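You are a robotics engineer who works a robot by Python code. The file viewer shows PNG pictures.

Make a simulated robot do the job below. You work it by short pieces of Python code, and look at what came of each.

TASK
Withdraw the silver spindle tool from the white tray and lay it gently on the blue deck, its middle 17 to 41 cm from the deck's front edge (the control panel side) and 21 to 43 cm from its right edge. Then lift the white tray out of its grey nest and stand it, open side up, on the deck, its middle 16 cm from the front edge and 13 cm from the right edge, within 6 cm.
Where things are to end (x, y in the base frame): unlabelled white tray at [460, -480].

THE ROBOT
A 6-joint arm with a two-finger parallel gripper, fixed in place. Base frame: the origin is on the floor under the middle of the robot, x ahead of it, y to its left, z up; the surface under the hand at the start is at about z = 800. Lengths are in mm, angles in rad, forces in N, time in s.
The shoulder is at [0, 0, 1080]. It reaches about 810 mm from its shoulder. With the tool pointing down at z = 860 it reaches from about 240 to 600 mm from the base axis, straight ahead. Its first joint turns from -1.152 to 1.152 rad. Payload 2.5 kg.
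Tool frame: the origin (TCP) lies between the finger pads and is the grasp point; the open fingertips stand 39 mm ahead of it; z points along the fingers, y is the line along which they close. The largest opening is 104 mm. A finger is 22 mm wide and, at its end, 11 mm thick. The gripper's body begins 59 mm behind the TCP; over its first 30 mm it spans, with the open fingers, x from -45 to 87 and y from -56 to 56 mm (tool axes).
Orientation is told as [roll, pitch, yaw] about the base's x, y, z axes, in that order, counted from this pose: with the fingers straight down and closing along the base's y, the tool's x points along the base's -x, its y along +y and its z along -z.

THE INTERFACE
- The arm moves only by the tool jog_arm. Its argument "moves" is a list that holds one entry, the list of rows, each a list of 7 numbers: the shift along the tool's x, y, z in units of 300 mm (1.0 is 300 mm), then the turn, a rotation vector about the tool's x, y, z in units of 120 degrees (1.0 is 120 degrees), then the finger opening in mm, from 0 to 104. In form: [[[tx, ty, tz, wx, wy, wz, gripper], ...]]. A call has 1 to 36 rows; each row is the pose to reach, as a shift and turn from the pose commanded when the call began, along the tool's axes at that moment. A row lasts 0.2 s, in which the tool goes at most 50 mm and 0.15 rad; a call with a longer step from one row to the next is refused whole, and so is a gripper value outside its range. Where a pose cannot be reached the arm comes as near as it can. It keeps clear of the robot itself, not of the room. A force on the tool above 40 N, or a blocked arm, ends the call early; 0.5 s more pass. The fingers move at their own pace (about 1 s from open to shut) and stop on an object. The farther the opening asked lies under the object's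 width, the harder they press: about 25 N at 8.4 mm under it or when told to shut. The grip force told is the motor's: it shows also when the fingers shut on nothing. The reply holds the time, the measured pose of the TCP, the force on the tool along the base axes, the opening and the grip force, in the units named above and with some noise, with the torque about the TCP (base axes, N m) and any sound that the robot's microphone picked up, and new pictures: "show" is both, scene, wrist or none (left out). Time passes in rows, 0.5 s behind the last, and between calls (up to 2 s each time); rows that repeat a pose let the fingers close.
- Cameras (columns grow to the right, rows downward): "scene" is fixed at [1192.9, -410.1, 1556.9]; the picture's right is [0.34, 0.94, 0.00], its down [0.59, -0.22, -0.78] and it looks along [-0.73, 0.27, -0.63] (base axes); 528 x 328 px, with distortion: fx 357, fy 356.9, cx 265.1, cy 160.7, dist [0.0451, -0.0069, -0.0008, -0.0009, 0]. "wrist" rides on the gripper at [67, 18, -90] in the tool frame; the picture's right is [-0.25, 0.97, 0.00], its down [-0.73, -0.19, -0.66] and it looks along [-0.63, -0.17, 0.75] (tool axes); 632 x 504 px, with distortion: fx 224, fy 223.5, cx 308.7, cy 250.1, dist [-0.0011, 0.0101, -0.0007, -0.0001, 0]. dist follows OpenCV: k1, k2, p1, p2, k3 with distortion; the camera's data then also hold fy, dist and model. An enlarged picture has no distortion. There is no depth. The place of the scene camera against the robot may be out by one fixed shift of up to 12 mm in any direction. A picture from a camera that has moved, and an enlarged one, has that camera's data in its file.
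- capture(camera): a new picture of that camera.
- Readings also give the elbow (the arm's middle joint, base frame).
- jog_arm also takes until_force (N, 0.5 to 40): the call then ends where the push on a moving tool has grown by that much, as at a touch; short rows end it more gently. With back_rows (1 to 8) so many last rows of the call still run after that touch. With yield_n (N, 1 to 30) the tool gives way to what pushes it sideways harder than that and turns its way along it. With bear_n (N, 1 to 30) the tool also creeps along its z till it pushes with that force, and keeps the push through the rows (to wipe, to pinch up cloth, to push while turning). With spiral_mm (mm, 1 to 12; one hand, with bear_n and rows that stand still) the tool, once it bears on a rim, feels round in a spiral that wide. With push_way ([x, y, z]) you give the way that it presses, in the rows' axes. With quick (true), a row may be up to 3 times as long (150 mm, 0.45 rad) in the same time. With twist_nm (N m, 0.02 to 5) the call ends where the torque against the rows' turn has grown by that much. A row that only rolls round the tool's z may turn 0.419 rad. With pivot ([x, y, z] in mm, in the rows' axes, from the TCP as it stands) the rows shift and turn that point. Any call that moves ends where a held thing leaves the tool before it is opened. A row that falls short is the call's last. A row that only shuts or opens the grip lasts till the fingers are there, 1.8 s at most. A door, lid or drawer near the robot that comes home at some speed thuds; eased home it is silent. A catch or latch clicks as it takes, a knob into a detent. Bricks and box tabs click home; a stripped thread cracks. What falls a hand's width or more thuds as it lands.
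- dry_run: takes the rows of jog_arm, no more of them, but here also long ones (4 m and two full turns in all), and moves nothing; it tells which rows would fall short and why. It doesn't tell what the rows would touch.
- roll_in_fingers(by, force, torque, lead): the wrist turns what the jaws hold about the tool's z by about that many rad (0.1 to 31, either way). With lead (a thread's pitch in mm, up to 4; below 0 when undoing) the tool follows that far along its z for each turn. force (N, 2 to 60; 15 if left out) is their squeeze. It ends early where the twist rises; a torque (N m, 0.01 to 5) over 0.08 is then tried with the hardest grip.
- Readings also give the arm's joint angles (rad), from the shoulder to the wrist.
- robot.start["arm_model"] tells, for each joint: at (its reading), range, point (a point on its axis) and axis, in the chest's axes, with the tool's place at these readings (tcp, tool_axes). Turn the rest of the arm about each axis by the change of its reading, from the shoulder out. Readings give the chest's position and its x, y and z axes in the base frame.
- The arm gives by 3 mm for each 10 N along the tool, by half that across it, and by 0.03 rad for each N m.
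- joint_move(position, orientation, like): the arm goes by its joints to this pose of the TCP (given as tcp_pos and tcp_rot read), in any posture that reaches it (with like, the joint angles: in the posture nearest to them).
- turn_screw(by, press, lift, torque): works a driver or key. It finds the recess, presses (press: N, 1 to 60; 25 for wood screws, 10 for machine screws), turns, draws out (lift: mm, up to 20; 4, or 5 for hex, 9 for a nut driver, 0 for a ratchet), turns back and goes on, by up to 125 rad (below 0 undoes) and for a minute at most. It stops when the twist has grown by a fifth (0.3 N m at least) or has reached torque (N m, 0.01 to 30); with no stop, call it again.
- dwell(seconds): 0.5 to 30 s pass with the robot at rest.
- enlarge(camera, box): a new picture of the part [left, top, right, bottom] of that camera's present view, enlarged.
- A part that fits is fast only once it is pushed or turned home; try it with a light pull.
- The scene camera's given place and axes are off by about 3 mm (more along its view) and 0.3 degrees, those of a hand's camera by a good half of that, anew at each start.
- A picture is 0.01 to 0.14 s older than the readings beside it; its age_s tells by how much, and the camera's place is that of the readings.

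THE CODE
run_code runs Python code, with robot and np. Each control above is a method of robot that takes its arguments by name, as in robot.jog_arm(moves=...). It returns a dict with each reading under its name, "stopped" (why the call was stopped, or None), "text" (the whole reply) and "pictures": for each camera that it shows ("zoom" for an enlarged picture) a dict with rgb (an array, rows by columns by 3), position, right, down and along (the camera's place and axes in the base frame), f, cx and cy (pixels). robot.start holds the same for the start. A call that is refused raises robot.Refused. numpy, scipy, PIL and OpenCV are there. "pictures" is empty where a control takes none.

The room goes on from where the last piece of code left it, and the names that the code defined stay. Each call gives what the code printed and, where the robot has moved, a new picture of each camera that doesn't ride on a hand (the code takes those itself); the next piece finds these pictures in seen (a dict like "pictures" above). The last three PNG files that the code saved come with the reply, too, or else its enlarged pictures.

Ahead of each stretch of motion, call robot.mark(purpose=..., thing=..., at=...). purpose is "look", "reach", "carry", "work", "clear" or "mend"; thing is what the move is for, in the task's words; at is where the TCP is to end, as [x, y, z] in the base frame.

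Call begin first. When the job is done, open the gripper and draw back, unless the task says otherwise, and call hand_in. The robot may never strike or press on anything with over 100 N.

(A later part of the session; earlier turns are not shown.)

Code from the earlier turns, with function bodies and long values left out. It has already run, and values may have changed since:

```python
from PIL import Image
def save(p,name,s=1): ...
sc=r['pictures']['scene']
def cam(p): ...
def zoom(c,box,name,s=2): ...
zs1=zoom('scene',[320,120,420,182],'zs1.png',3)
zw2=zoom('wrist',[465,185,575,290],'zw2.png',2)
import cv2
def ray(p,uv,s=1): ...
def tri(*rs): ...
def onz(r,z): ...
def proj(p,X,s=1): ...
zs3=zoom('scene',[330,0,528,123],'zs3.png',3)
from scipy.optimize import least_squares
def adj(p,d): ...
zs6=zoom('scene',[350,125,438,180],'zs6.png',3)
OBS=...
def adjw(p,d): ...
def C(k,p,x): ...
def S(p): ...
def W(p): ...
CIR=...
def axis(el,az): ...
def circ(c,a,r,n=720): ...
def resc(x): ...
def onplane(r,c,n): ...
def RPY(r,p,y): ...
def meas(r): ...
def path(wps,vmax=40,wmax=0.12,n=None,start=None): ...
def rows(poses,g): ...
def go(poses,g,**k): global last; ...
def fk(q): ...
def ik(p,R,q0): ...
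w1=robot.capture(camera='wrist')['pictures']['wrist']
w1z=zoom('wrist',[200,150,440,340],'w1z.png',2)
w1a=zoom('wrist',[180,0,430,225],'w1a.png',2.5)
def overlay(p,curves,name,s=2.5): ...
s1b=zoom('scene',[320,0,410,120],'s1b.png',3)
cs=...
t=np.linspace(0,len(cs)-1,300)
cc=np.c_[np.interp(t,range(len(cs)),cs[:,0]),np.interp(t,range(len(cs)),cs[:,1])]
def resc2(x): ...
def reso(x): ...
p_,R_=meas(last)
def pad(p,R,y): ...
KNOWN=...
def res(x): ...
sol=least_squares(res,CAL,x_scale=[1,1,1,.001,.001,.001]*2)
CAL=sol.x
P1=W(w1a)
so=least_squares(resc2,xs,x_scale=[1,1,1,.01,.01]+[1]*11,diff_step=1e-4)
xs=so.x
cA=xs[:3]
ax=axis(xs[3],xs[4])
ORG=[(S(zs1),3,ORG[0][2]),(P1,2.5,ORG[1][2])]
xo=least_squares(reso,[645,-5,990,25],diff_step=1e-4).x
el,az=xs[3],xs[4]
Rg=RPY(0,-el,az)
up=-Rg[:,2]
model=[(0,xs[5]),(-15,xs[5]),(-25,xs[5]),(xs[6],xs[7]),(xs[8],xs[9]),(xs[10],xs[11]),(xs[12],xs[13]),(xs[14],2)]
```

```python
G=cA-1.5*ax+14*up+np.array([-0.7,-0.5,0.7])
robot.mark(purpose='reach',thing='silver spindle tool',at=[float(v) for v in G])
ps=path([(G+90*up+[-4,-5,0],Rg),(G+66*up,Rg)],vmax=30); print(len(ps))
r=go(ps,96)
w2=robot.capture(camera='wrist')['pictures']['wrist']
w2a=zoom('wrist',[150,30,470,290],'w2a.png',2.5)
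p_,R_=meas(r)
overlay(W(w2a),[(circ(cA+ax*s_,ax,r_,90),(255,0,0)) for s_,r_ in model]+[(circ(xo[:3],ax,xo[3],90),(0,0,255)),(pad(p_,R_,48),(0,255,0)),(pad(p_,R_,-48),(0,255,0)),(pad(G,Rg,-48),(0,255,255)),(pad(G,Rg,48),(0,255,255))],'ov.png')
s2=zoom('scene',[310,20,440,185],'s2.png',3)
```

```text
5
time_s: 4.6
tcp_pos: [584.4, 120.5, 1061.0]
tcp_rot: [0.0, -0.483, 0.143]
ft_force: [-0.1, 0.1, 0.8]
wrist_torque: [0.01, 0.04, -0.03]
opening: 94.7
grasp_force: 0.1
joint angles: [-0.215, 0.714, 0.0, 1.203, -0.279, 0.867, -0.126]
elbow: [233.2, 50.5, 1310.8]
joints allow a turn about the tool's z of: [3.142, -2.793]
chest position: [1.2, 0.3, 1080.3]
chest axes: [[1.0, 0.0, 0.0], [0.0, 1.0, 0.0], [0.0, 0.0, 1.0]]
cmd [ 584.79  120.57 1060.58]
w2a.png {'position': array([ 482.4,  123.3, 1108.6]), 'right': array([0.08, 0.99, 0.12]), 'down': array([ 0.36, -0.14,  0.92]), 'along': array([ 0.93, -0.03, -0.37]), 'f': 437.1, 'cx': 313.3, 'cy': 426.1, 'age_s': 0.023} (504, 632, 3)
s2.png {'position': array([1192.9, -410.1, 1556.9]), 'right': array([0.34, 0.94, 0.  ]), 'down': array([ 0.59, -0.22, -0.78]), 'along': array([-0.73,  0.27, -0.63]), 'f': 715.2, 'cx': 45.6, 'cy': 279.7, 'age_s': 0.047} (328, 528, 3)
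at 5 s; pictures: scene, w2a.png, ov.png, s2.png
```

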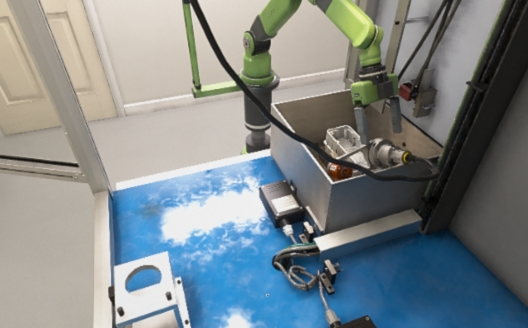

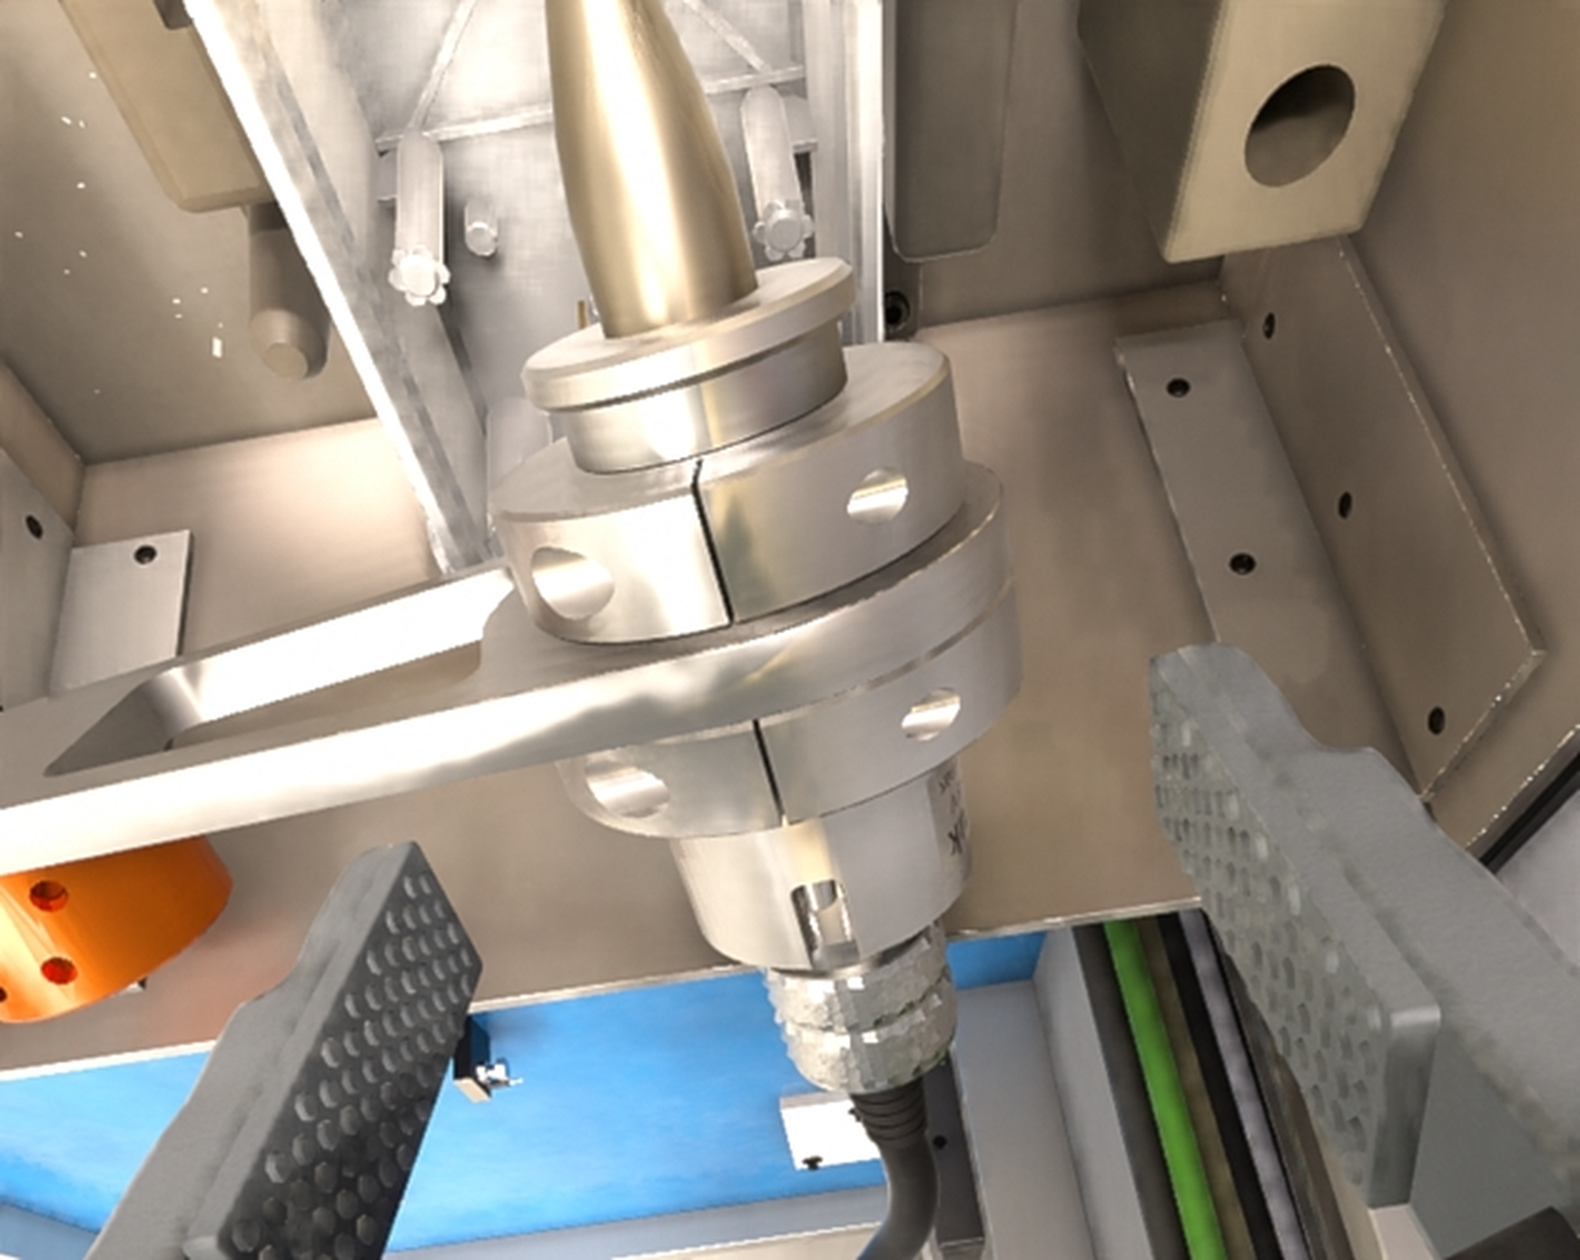

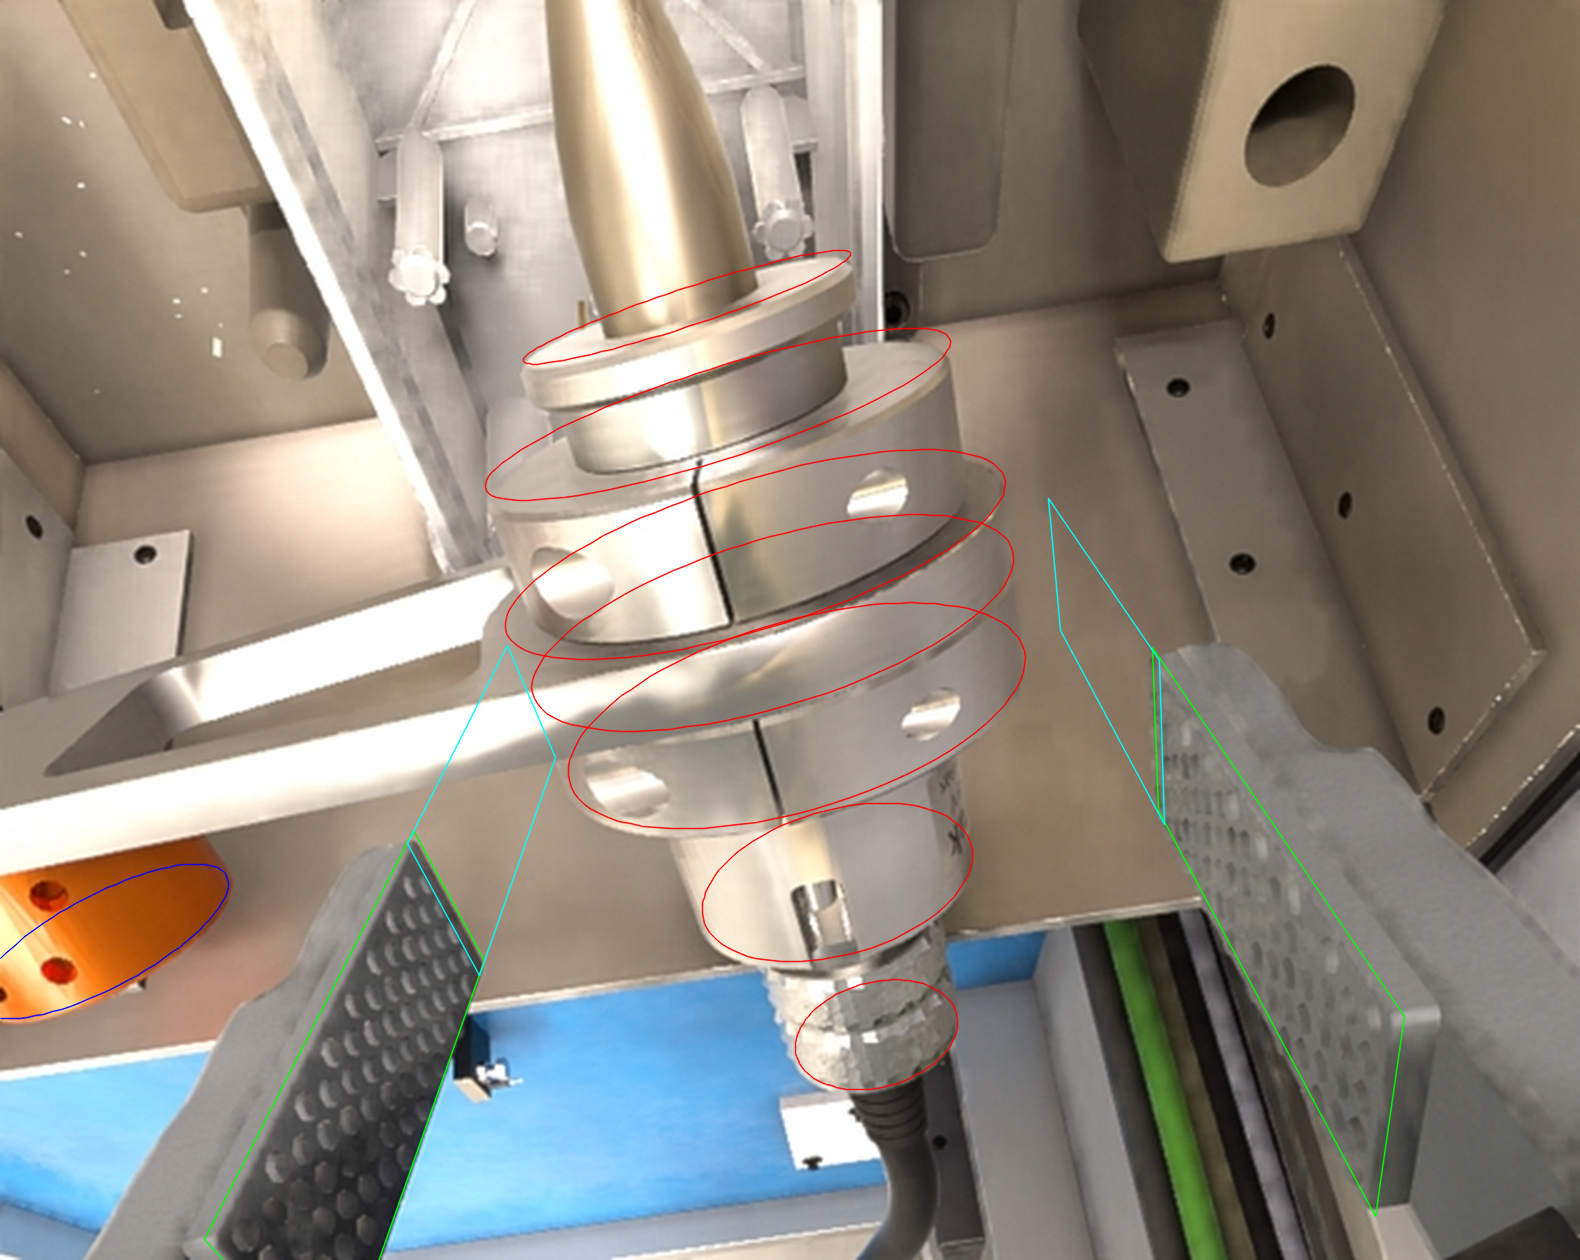

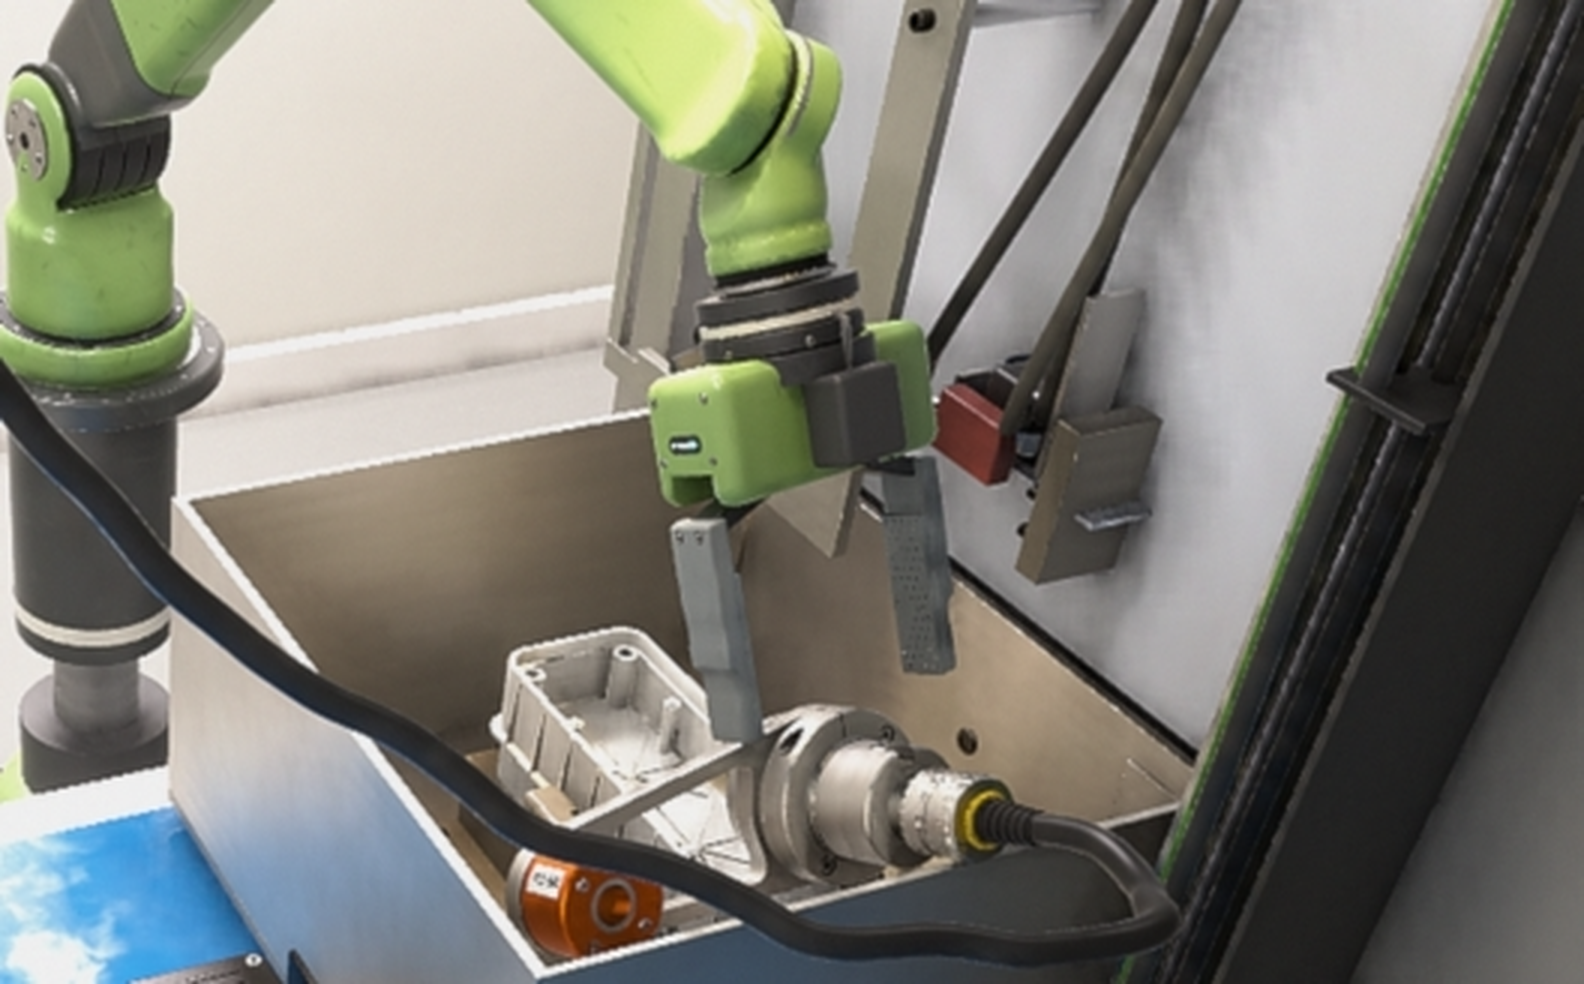

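```python
G=G+0.3*ax
robot.mark(purpose='reach',thing='silver spindle tool',at=[float(v) for v in G])
ps=path([(G,Rg)],vmax=20)
r=go(ps,96,until_force=5)
if r['stopped'] is None:
    r=go([(G,Rg)],0)
w3=robot.capture(camera='wrist')['pictures']['wrist']; save(w3,'w3.png',2)
s3=zoom('scene',[320,100,430,185],'s3.png',3)
```

```text
time_s: 7.7
tcp_pos: [615.3, 126.1, 1002.0]
tcp_rot: [0.0, -0.483, 0.143]
ft_force: [-0.3, 0.9, -1.0]
wrist_torque: [0.0, -0.03, -0.02]
opening: 94.7
grasp_force: 0.0
joint angles: [-0.211, 0.885, 0.0, 1.091, -0.26, 0.798, -0.106]
elbow: [267.3, 57.2, 1264.4]
joints allow a turn about the tool's z of: [3.142, -2.793]
chest position: [1.2, 0.3, 1080.3]
chest axes: [[1.0, 0.0, 0.0], [0.0, 1.0, 0.0], [0.0, 0.0, 1.0]]
cmd [ 615.36  124.89 1002.25]
time_s: 8.8
tcp_pos: [615.3, 126.2, 1002.1]
tcp_rot: [-0.001, -0.482, 0.142]
ft_force: [-0.7, -0.3, 0.0]
mean force: [0.22, 0.05, 0.1]
wrist_torque: [-0.01, -0.03, 0.02]
opening: 75.8
grasp_force: 25.2
joint angles: [-0.211, 0.885, 0.0, 1.091, -0.26, 0.798, -0.108]
elbow: [265.7, 56.8, 1269.0]
joints allow a turn about the tool's z of: [3.142, -2.793]
chest position: [1.2, 0.3, 1080.3]
chest axes: [[1.0, 0.0, 0.0], [0.0, 1.0, 0.0], [0.0, 0.0, 1.0]]
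cmd [ 615.36  124.89 1002.25]
s3.png {'position': array([1192.9, -410.1, 1556.9]), 'right': array([0.34, 0.94, 0.  ]), 'down': array([ 0.59, -0.22, -0.78]), 'along': array([-0.73,  0.27, -0.63]), 'f': 1382.5, 'cx': -158.9, 'cy': 234.4, 'age_s': 0.039} (328, 528, 3)
at 9 s; pictures: scene, w3.png, s3.png
```

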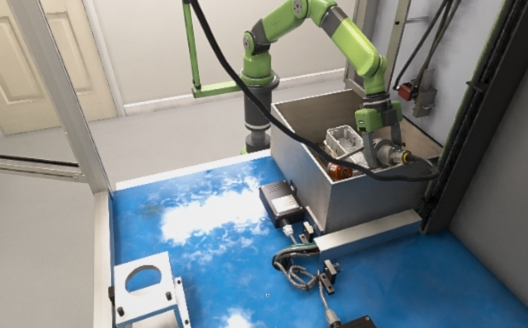

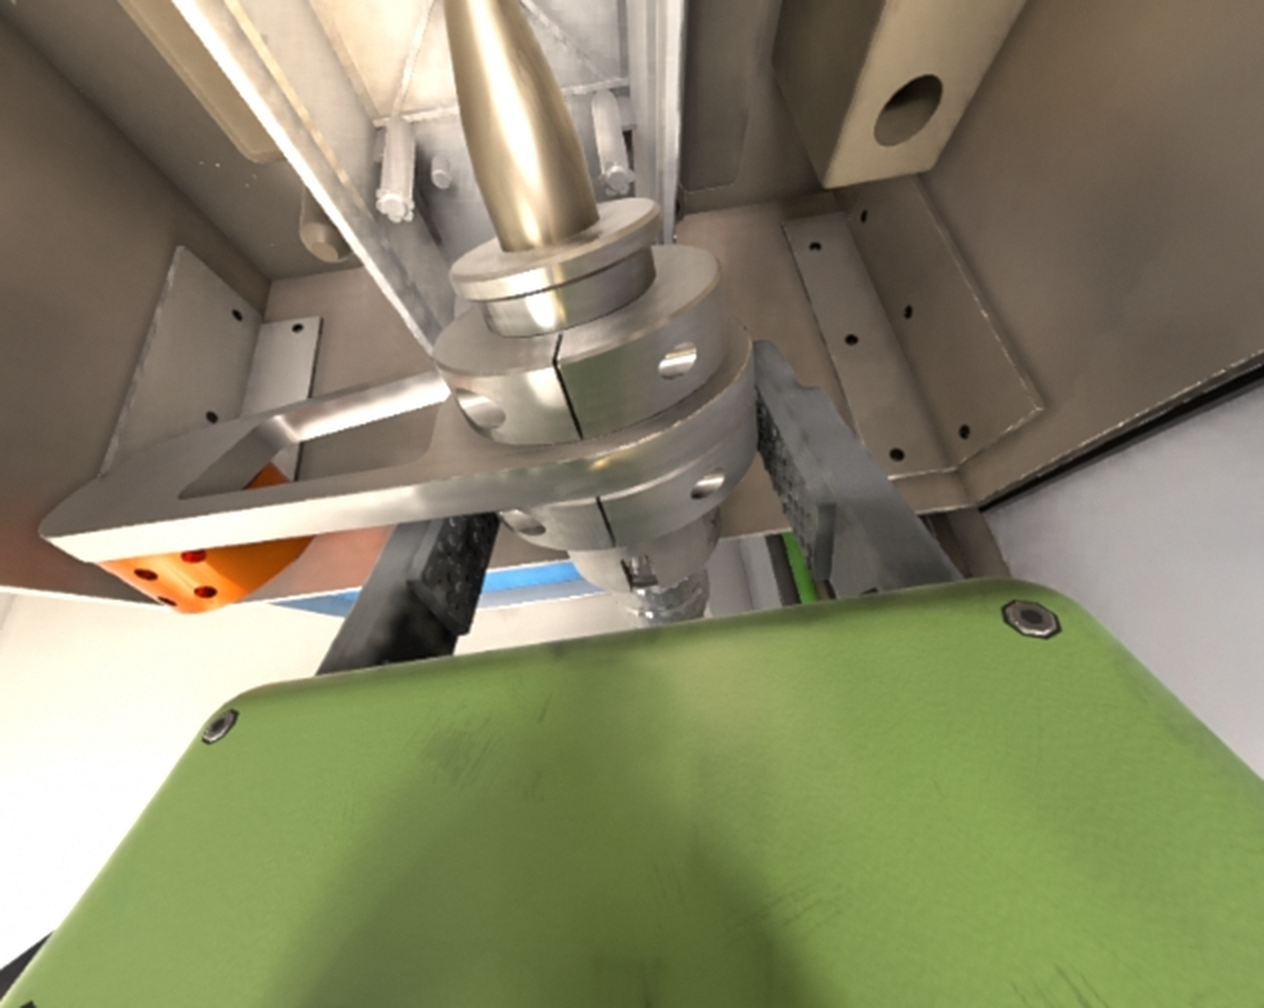

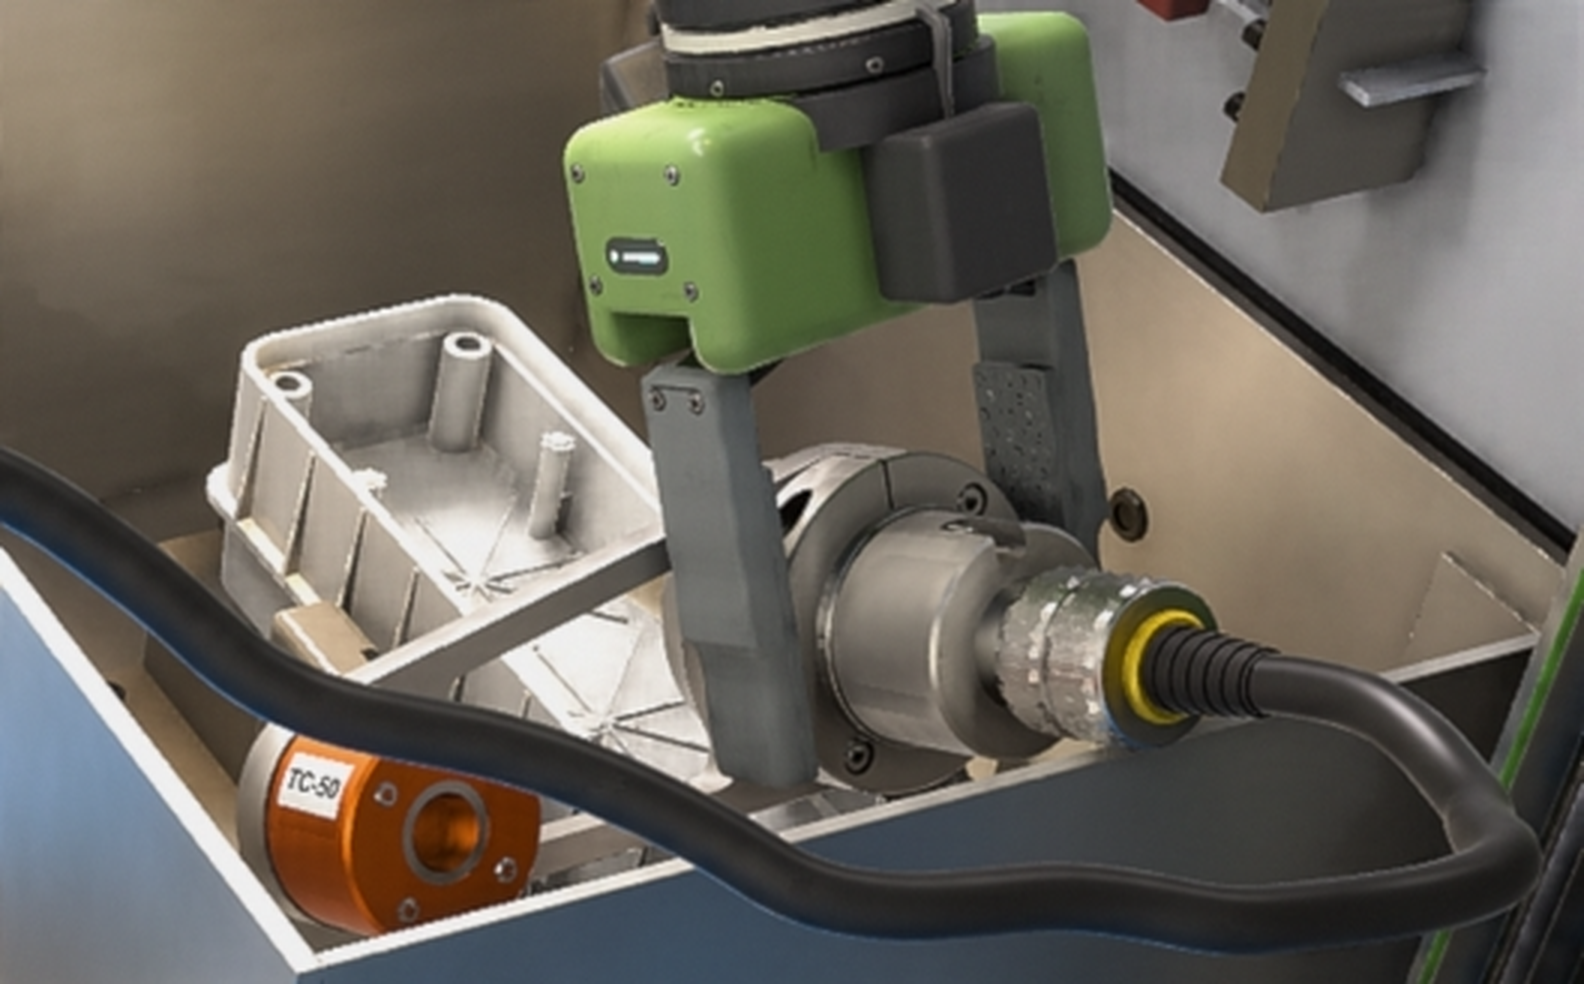

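```python
robot.mark(purpose='carry',thing='silver spindle tool',at=[528,-250,852])
ps=path([(G+[-3,0,30],Rg),(G+[-14,-8,72],RPY(0,-el+0.04,az))],vmax=16); print(len(ps))
r=go(ps,0)
w4=robot.capture(camera='wrist')['pictures']['wrist']; save(w4,'w4.png',2)
s4=zoom('scene',[310,80,440,185],'s4.png',3)
```

```text
7
time_s: 11.6
tcp_pos: [602.0, 117.9, 1076.6]
tcp_rot: [-0.001, -0.44, 0.139]
ft_force: [0.4, 0.7, -11.8]
wrist_torque: [0.42, 0.27, 0.07]
opening: 75.8
grasp_force: 25.3
joint angles: [-0.199, 0.791, 0.0, 0.99, -0.323, 1.079, -0.216]
elbow: [249.7, 49.5, 1295.2]
joints allow a turn about the tool's z of: [3.142, -2.793]
chest position: [1.4, 0.3, 1080.3]
chest axes: [[1.0, 0.0, -0.0002], [0.0, 1.0, 0.0], [0.0002, 0.0, 1.0]]
cmd [ 601.36  116.89 1074.25]
s4.png {'position': array([1192.9, -410.1, 1556.9]), 'right': array([0.34, 0.94, 0.  ]), 'down': array([ 0.59, -0.22, -0.78]), 'along': array([-0.73,  0.27, -0.63]), 'f': 1119.7, 'cx': -78.3, 'cy': 252.2, 'age_s': 0.028} (328, 528, 3)
at 12 s; pictures: scene, w4.png, s4.png
```

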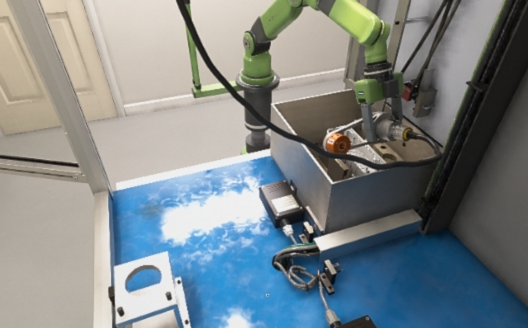

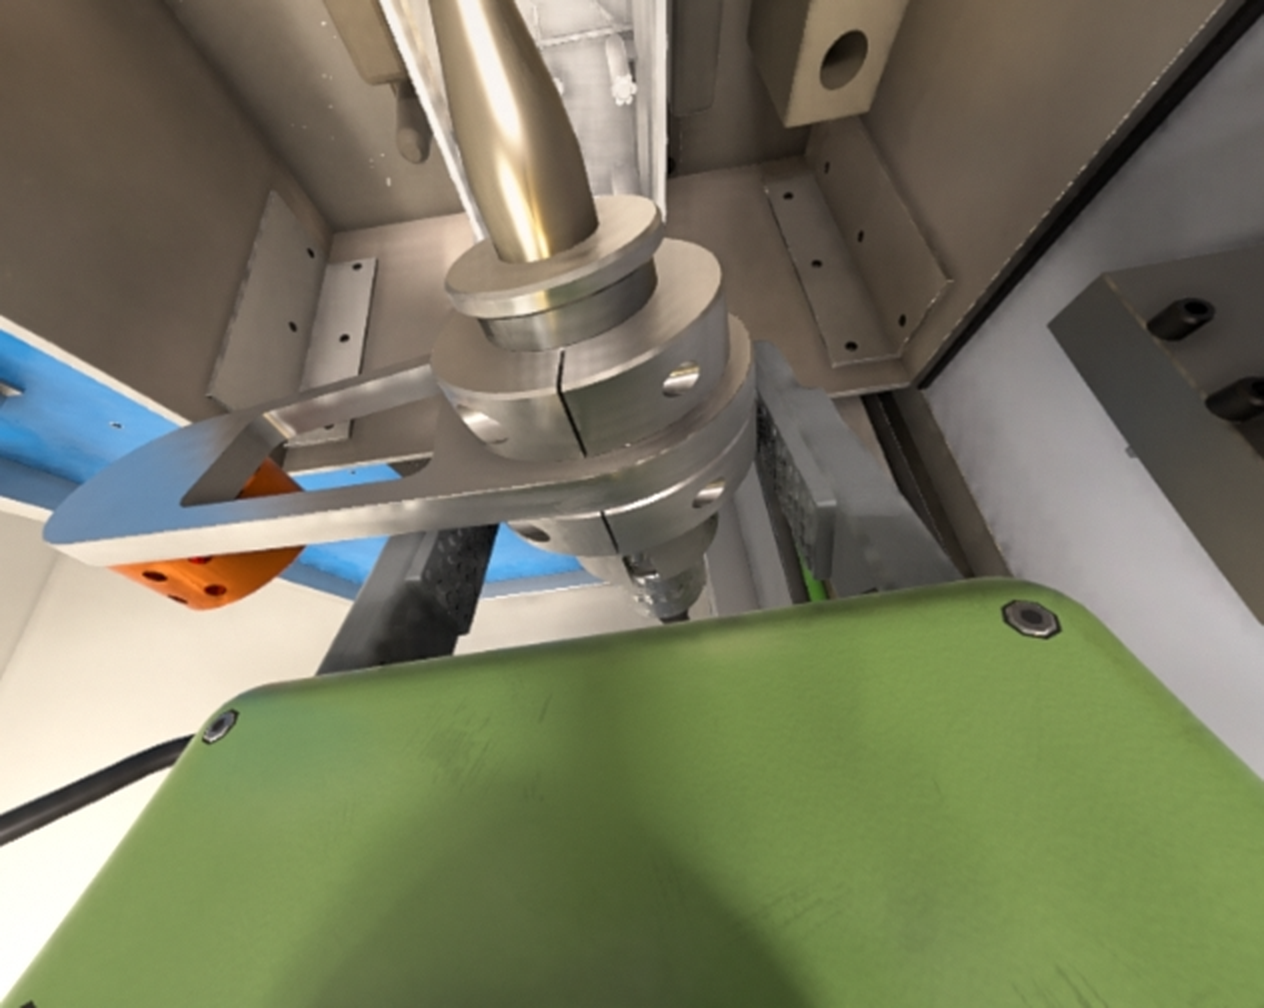

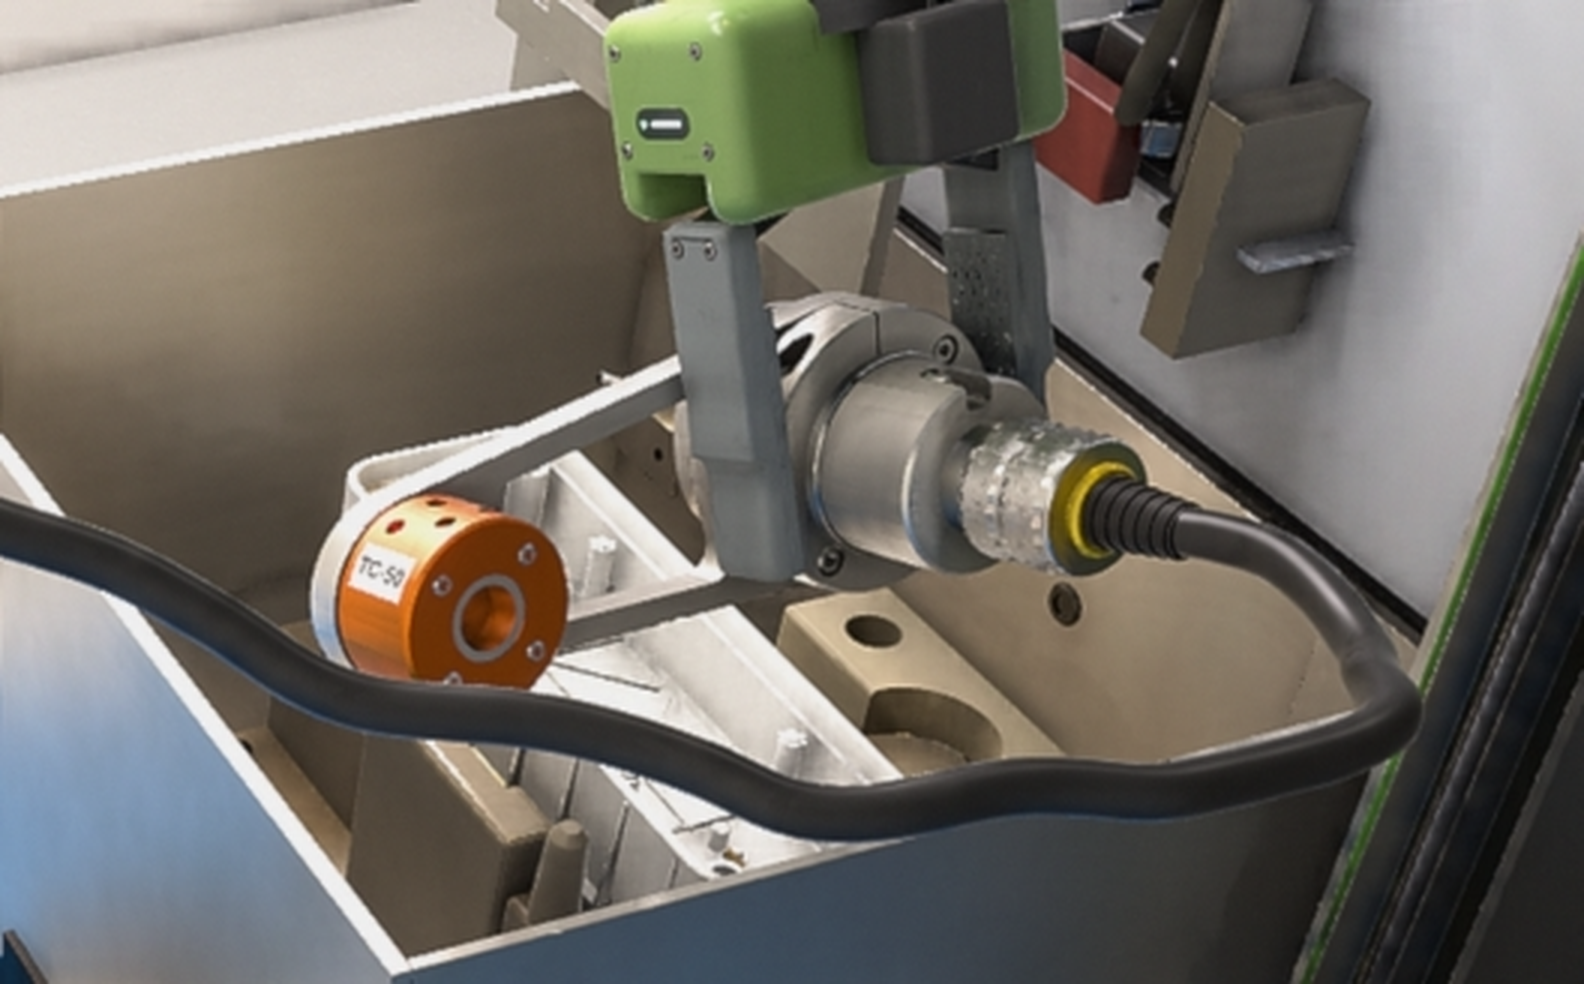

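```python
wp=[(np.array([575,45,1105.]),RPY(0,-.38,.11)),(np.array([545,-130,1098.]),RPY(0,-.27,.04)),(np.array([538,-235,1015.]),RPY(0,-.16,0)),(np.array([545,-248,888.]),RPY(0,-.09,0))]
ps=path(wp,vmax=26); print(len(ps))
d=robot.dry_run(moves=[rows(ps+[(np.array([545,-248,848.]),RPY(0,-.09,0))],0)])['text']; print(d)
if 'every row' in d:
    robot.mark(purpose='carry',thing='silver spindle tool',at=[545,-248,852])
    r=go(ps,0)
    w5=robot.capture(camera='wrist')['pictures']['wrist']; save(w5,'w5.png',2)
    s5=zoom('scene',[140,150,320,290],'s5.png',3)
```

```text
23
every row is in reach
time_s: 16.9
tcp_pos: [545.2, -249.6, 887.3]
tcp_rot: [-0.002, -0.094, 0.0]
ft_force: [0.1, 1.2, -10.6]
wrist_torque: [0.2, 0.09, 0.02]
opening: 75.8
grasp_force: 25.4
joint angles: [0.442, 1.223, 0.0, 0.716, -0.326, 1.316, -0.827]
elbow: [290.2, -137.6, 1165.3]
joints allow a turn about the tool's z of: [3.84, -2.094]
chest position: [1.3, 0.2, 1080.3]
chest axes: [[1.0, 0.0, -0.0001], [0.0, 1.0, 0.0001], [0.0001, -0.0001, 1.0]]
cmd [ 545. -248.  888.]
s5.png {'position': array([1192.9, -410.1, 1556.9]), 'right': array([0.34, 0.94, 0.  ]), 'down': array([ 0.59, -0.22, -0.78]), 'along': array([-0.73,  0.27, -0.63]), 'f': 841.5, 'cx': 345.8, 'cy': 25.1, 'age_s': 0.036} (328, 528, 3)
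at 17 s; pictures: scene, w5.png, s5.png
```

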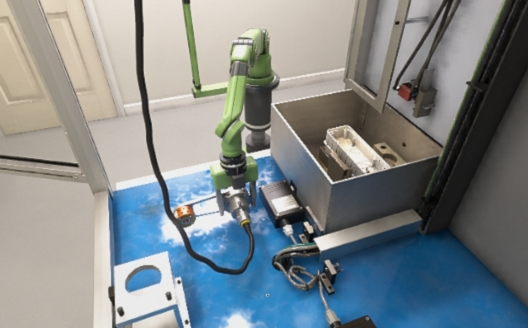

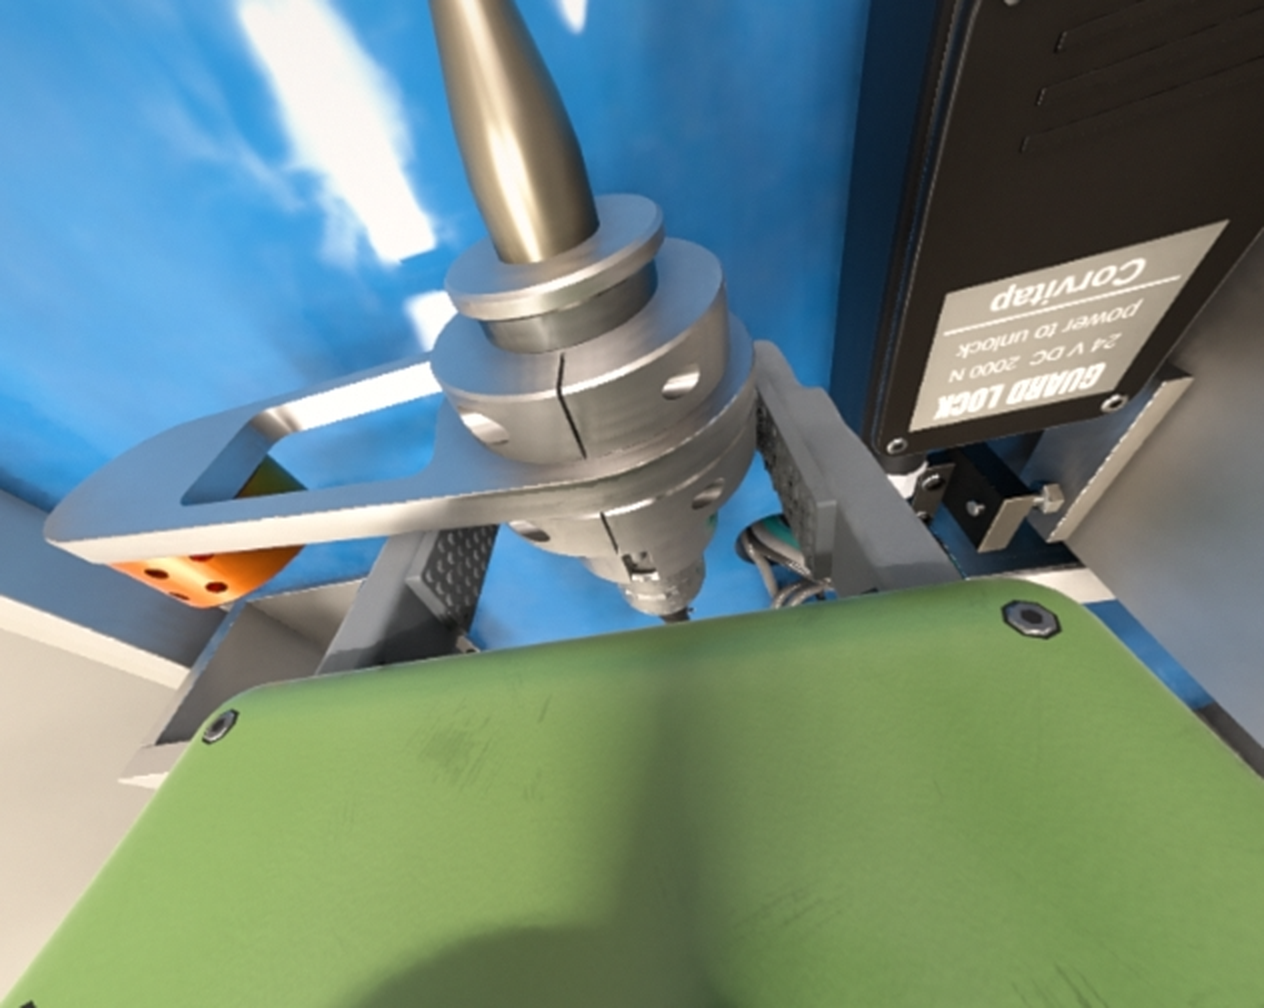

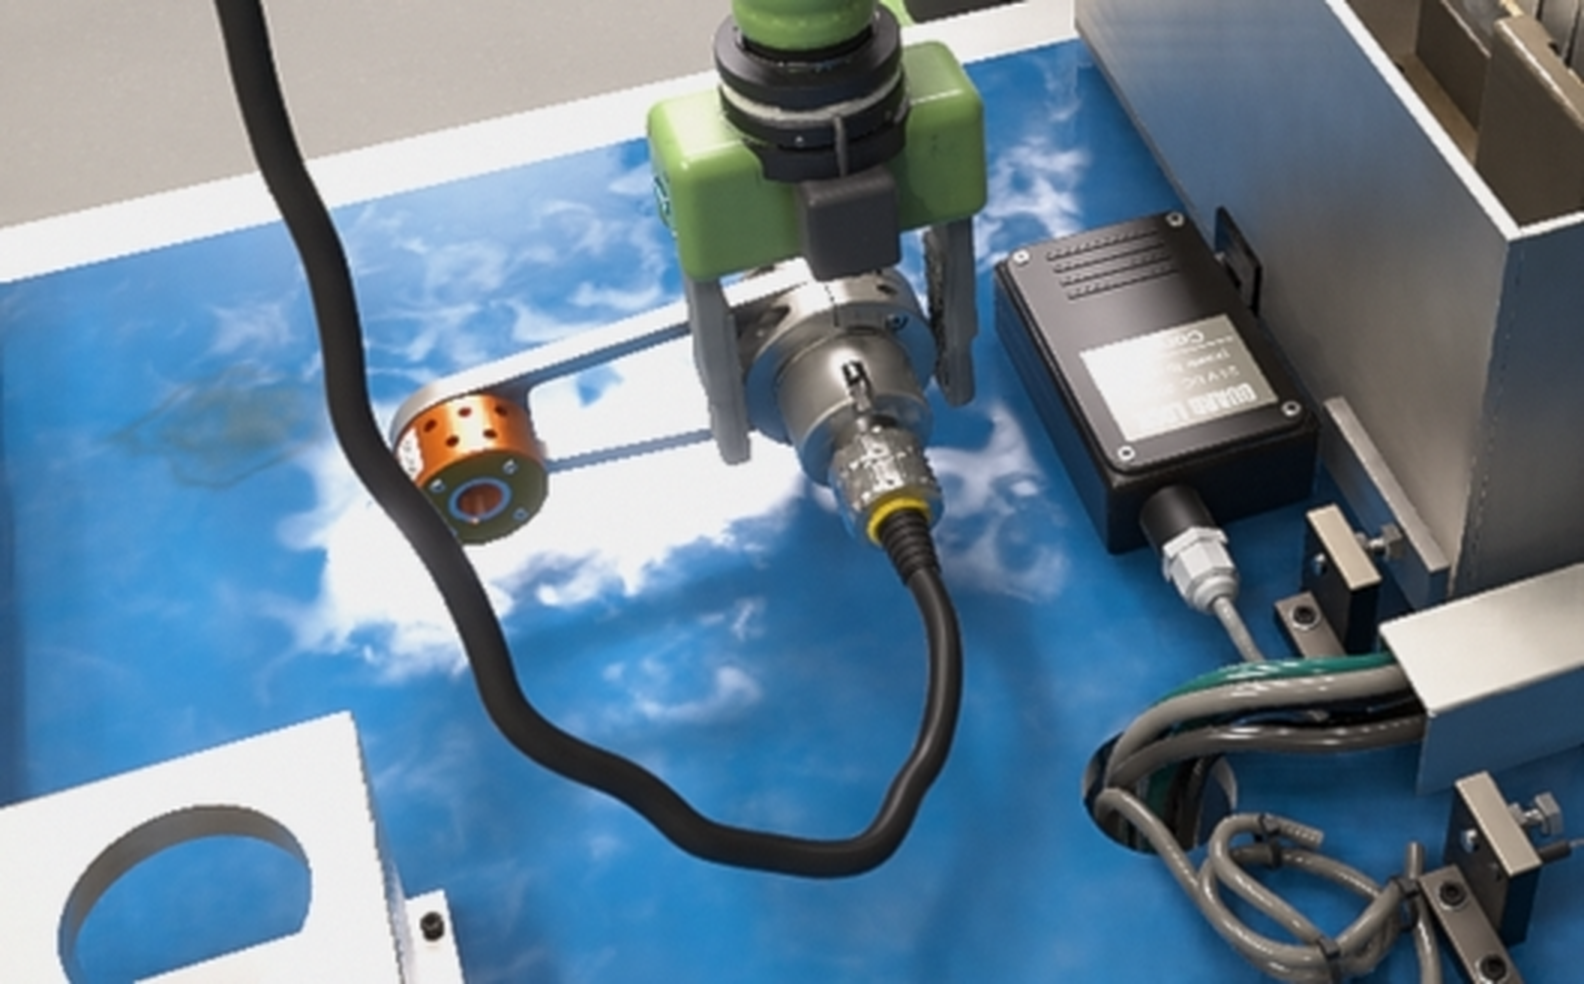

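```python
s5b=zoom('scene',[168,180,258,236],'s5b.png',3)
def L(X): return Rg.T@(np.array(X)-cA)
PT={n:tri(*[ray(C(k,p,CAL),uv,s) for k,p,uv,s in ob])[0] for n,ob in OBS.items()}
fe=[(W(w5),2,(618,555),L(PT['slit top']),1),(W(w5),2,(604,513),L(PT['slit low']),1),(W(w5),2,(560,393),L(PT['slitD']),1),
    (S(s5),3,(480,498),L(xo[:3]),1),(S(s5),3,(921,572),L(cA+ax*100),.5),(S(s5),3,(833,303),L(PT['slit top']),.5)]
p_,R_=meas(last)
def rp(x):
    R=RPY(*x[3:]);out=[]
    for p,s,uv,l,w in fe:
        o,d=ray(p,uv,s); out+=list(w*np.cross(x[:3]+R@l-o,d))
    P=circ(x[:3]+R@L(xo[:3]),-R[:,0],xo[3],1500); uv=proj(W(w5),P,2)
    out+=[np.min(np.linalg.norm(uv-q,axis=1))/3 for q in [(195,606),(240,595),(280,570),(303,548)]]
    P=circ(x[:3]-R[:,0]*xs[12],-R[:,0],xs[13],1500); uv=proj(W(w5),P,2)
    out+=[np.min(np.linalg.norm(uv-q,axis=1))/4 for q in [(447,280),(500,295),(600,265),(657,215),(625,195)]]
    return np.array(out)
sp=least_squares(rp,np.r_[p_+[0,0,-14],0.01,0.01,0.01],x_scale=[1,1,1,.01,.01,.01]); print(np.round(sp.x,3).tolist(),sp.cost,p_)
```

```text
s5b.png {'position': array([1192.9, -410.1, 1556.9]), 'right': array([0.34, 0.94, 0.  ]), 'down': array([ 0.59, -0.22, -0.78]), 'along': array([-0.73,  0.27, -0.63]), 'f': 2096.2, 'cx': 568.6, 'cy': -113.1, 'age_s': 0.036} (328, 528, 3)
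[548.404, -248.724, 871.925, 0.01, 0.013, -0.011] 4.27524704067915 [ 545.2 -249.6  887.3]
at 17 s; pictures: s5b.png
```

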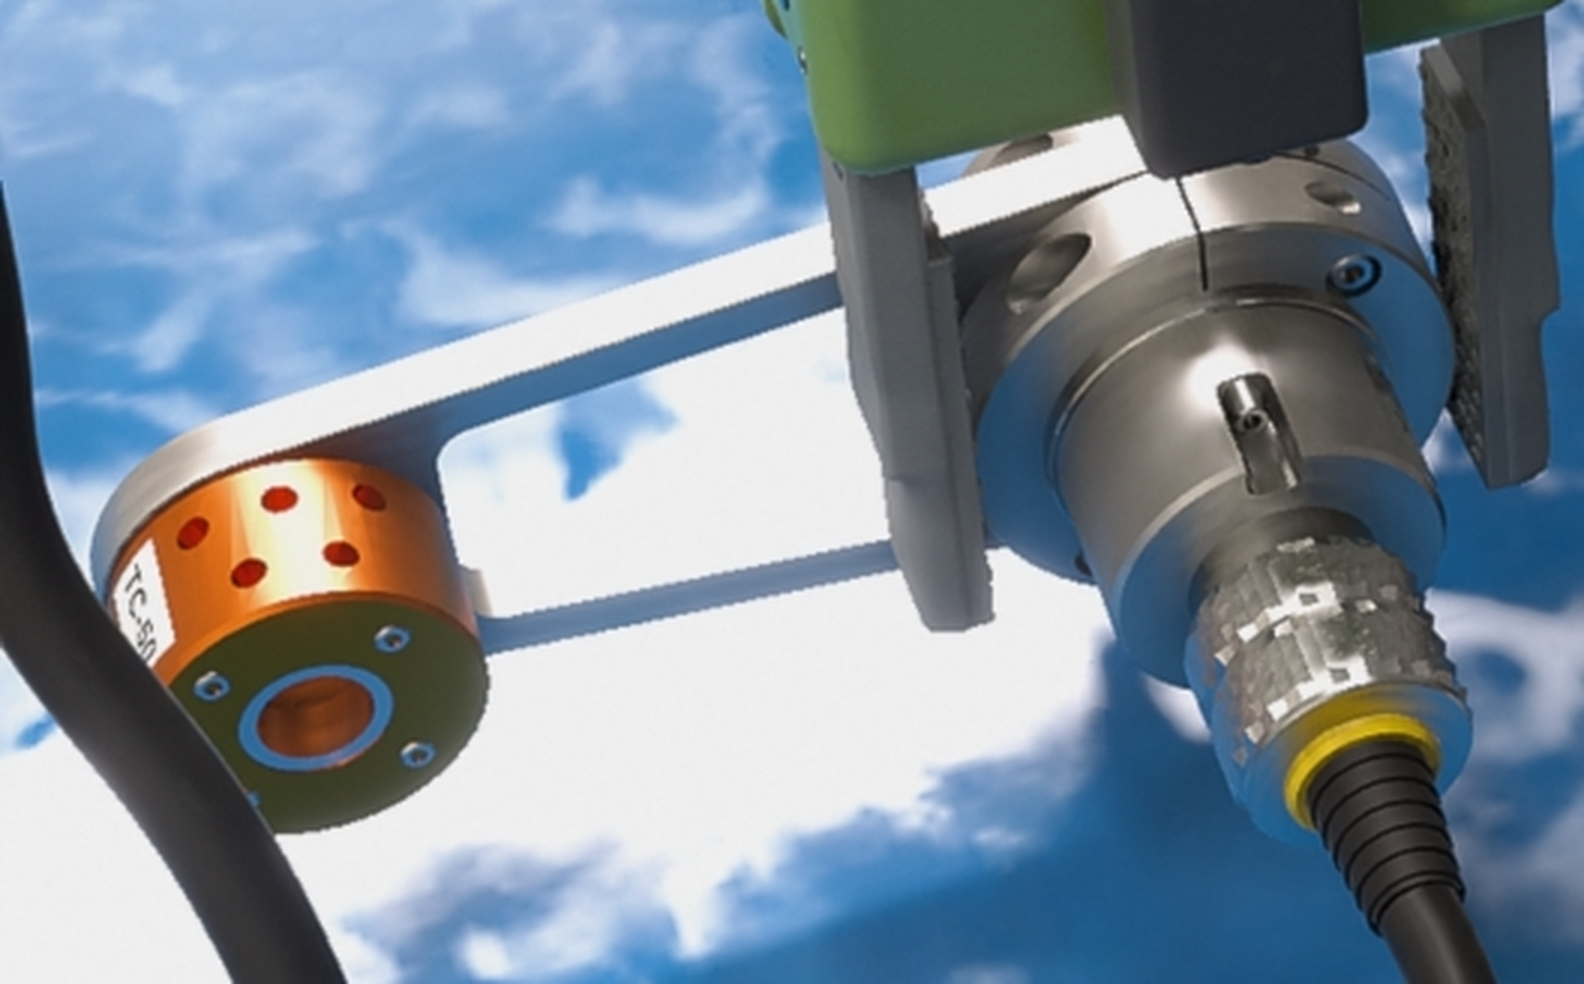

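```python
robot.mark(purpose='carry',thing='silver spindle tool',at=[545,-250,852])
Rp=RPY(0.07,-0.10,0)
ps=path([(np.array([545,-250,858.]),Rp)],n=7)+[(np.array([545,-250,z_]),Rp) for z_ in np.arange(856.4,842,-1.6)]
r=go(ps,0,until_force=6)
s6=zoom('scene',[160,175,290,290],'s6.png',3)
```

```text
time_s: 20.3
tcp_pos: [545.7, -251.7, 851.9]
tcp_rot: [0.066, -0.101, 0.0]
ft_force: [-0.3, 0.4, -8.9]
wrist_torque: [-0.03, -0.07, 0.03]
opening: 75.8
grasp_force: 24.9
joint angles: [0.468, 1.326, 0.0, 0.625, -0.26, 1.337, -0.892]
elbow: [293.7, -146.6, 1131.5]
joints allow a turn about the tool's z of: [3.84, -2.094]
chest position: [1.3, 0.3, 1080.3]
chest axes: [[1.0, 0.0, -0.0001], [0.0, 1.0, 0.0], [0.0001, 0.0, 1.0]]
stopped in row 14: the force on the tool changed by as much as was asked; the commanded pose now lies on the row's line, as far along as the tool got
cmd [ 545.7 -251.7  851.9]
s6.png {'position': array([1192.9, -410.1, 1556.9]), 'right': array([0.34, 0.94, 0.  ]), 'down': array([ 0.59, -0.22, -0.78]), 'along': array([-0.73,  0.27, -0.63]), 'f': 1024.0, 'cx': 378.2, 'cy': -40.9, 'age_s': 0.018} (328, 528, 3)
at 20 s; pictures: scene, s6.png
```

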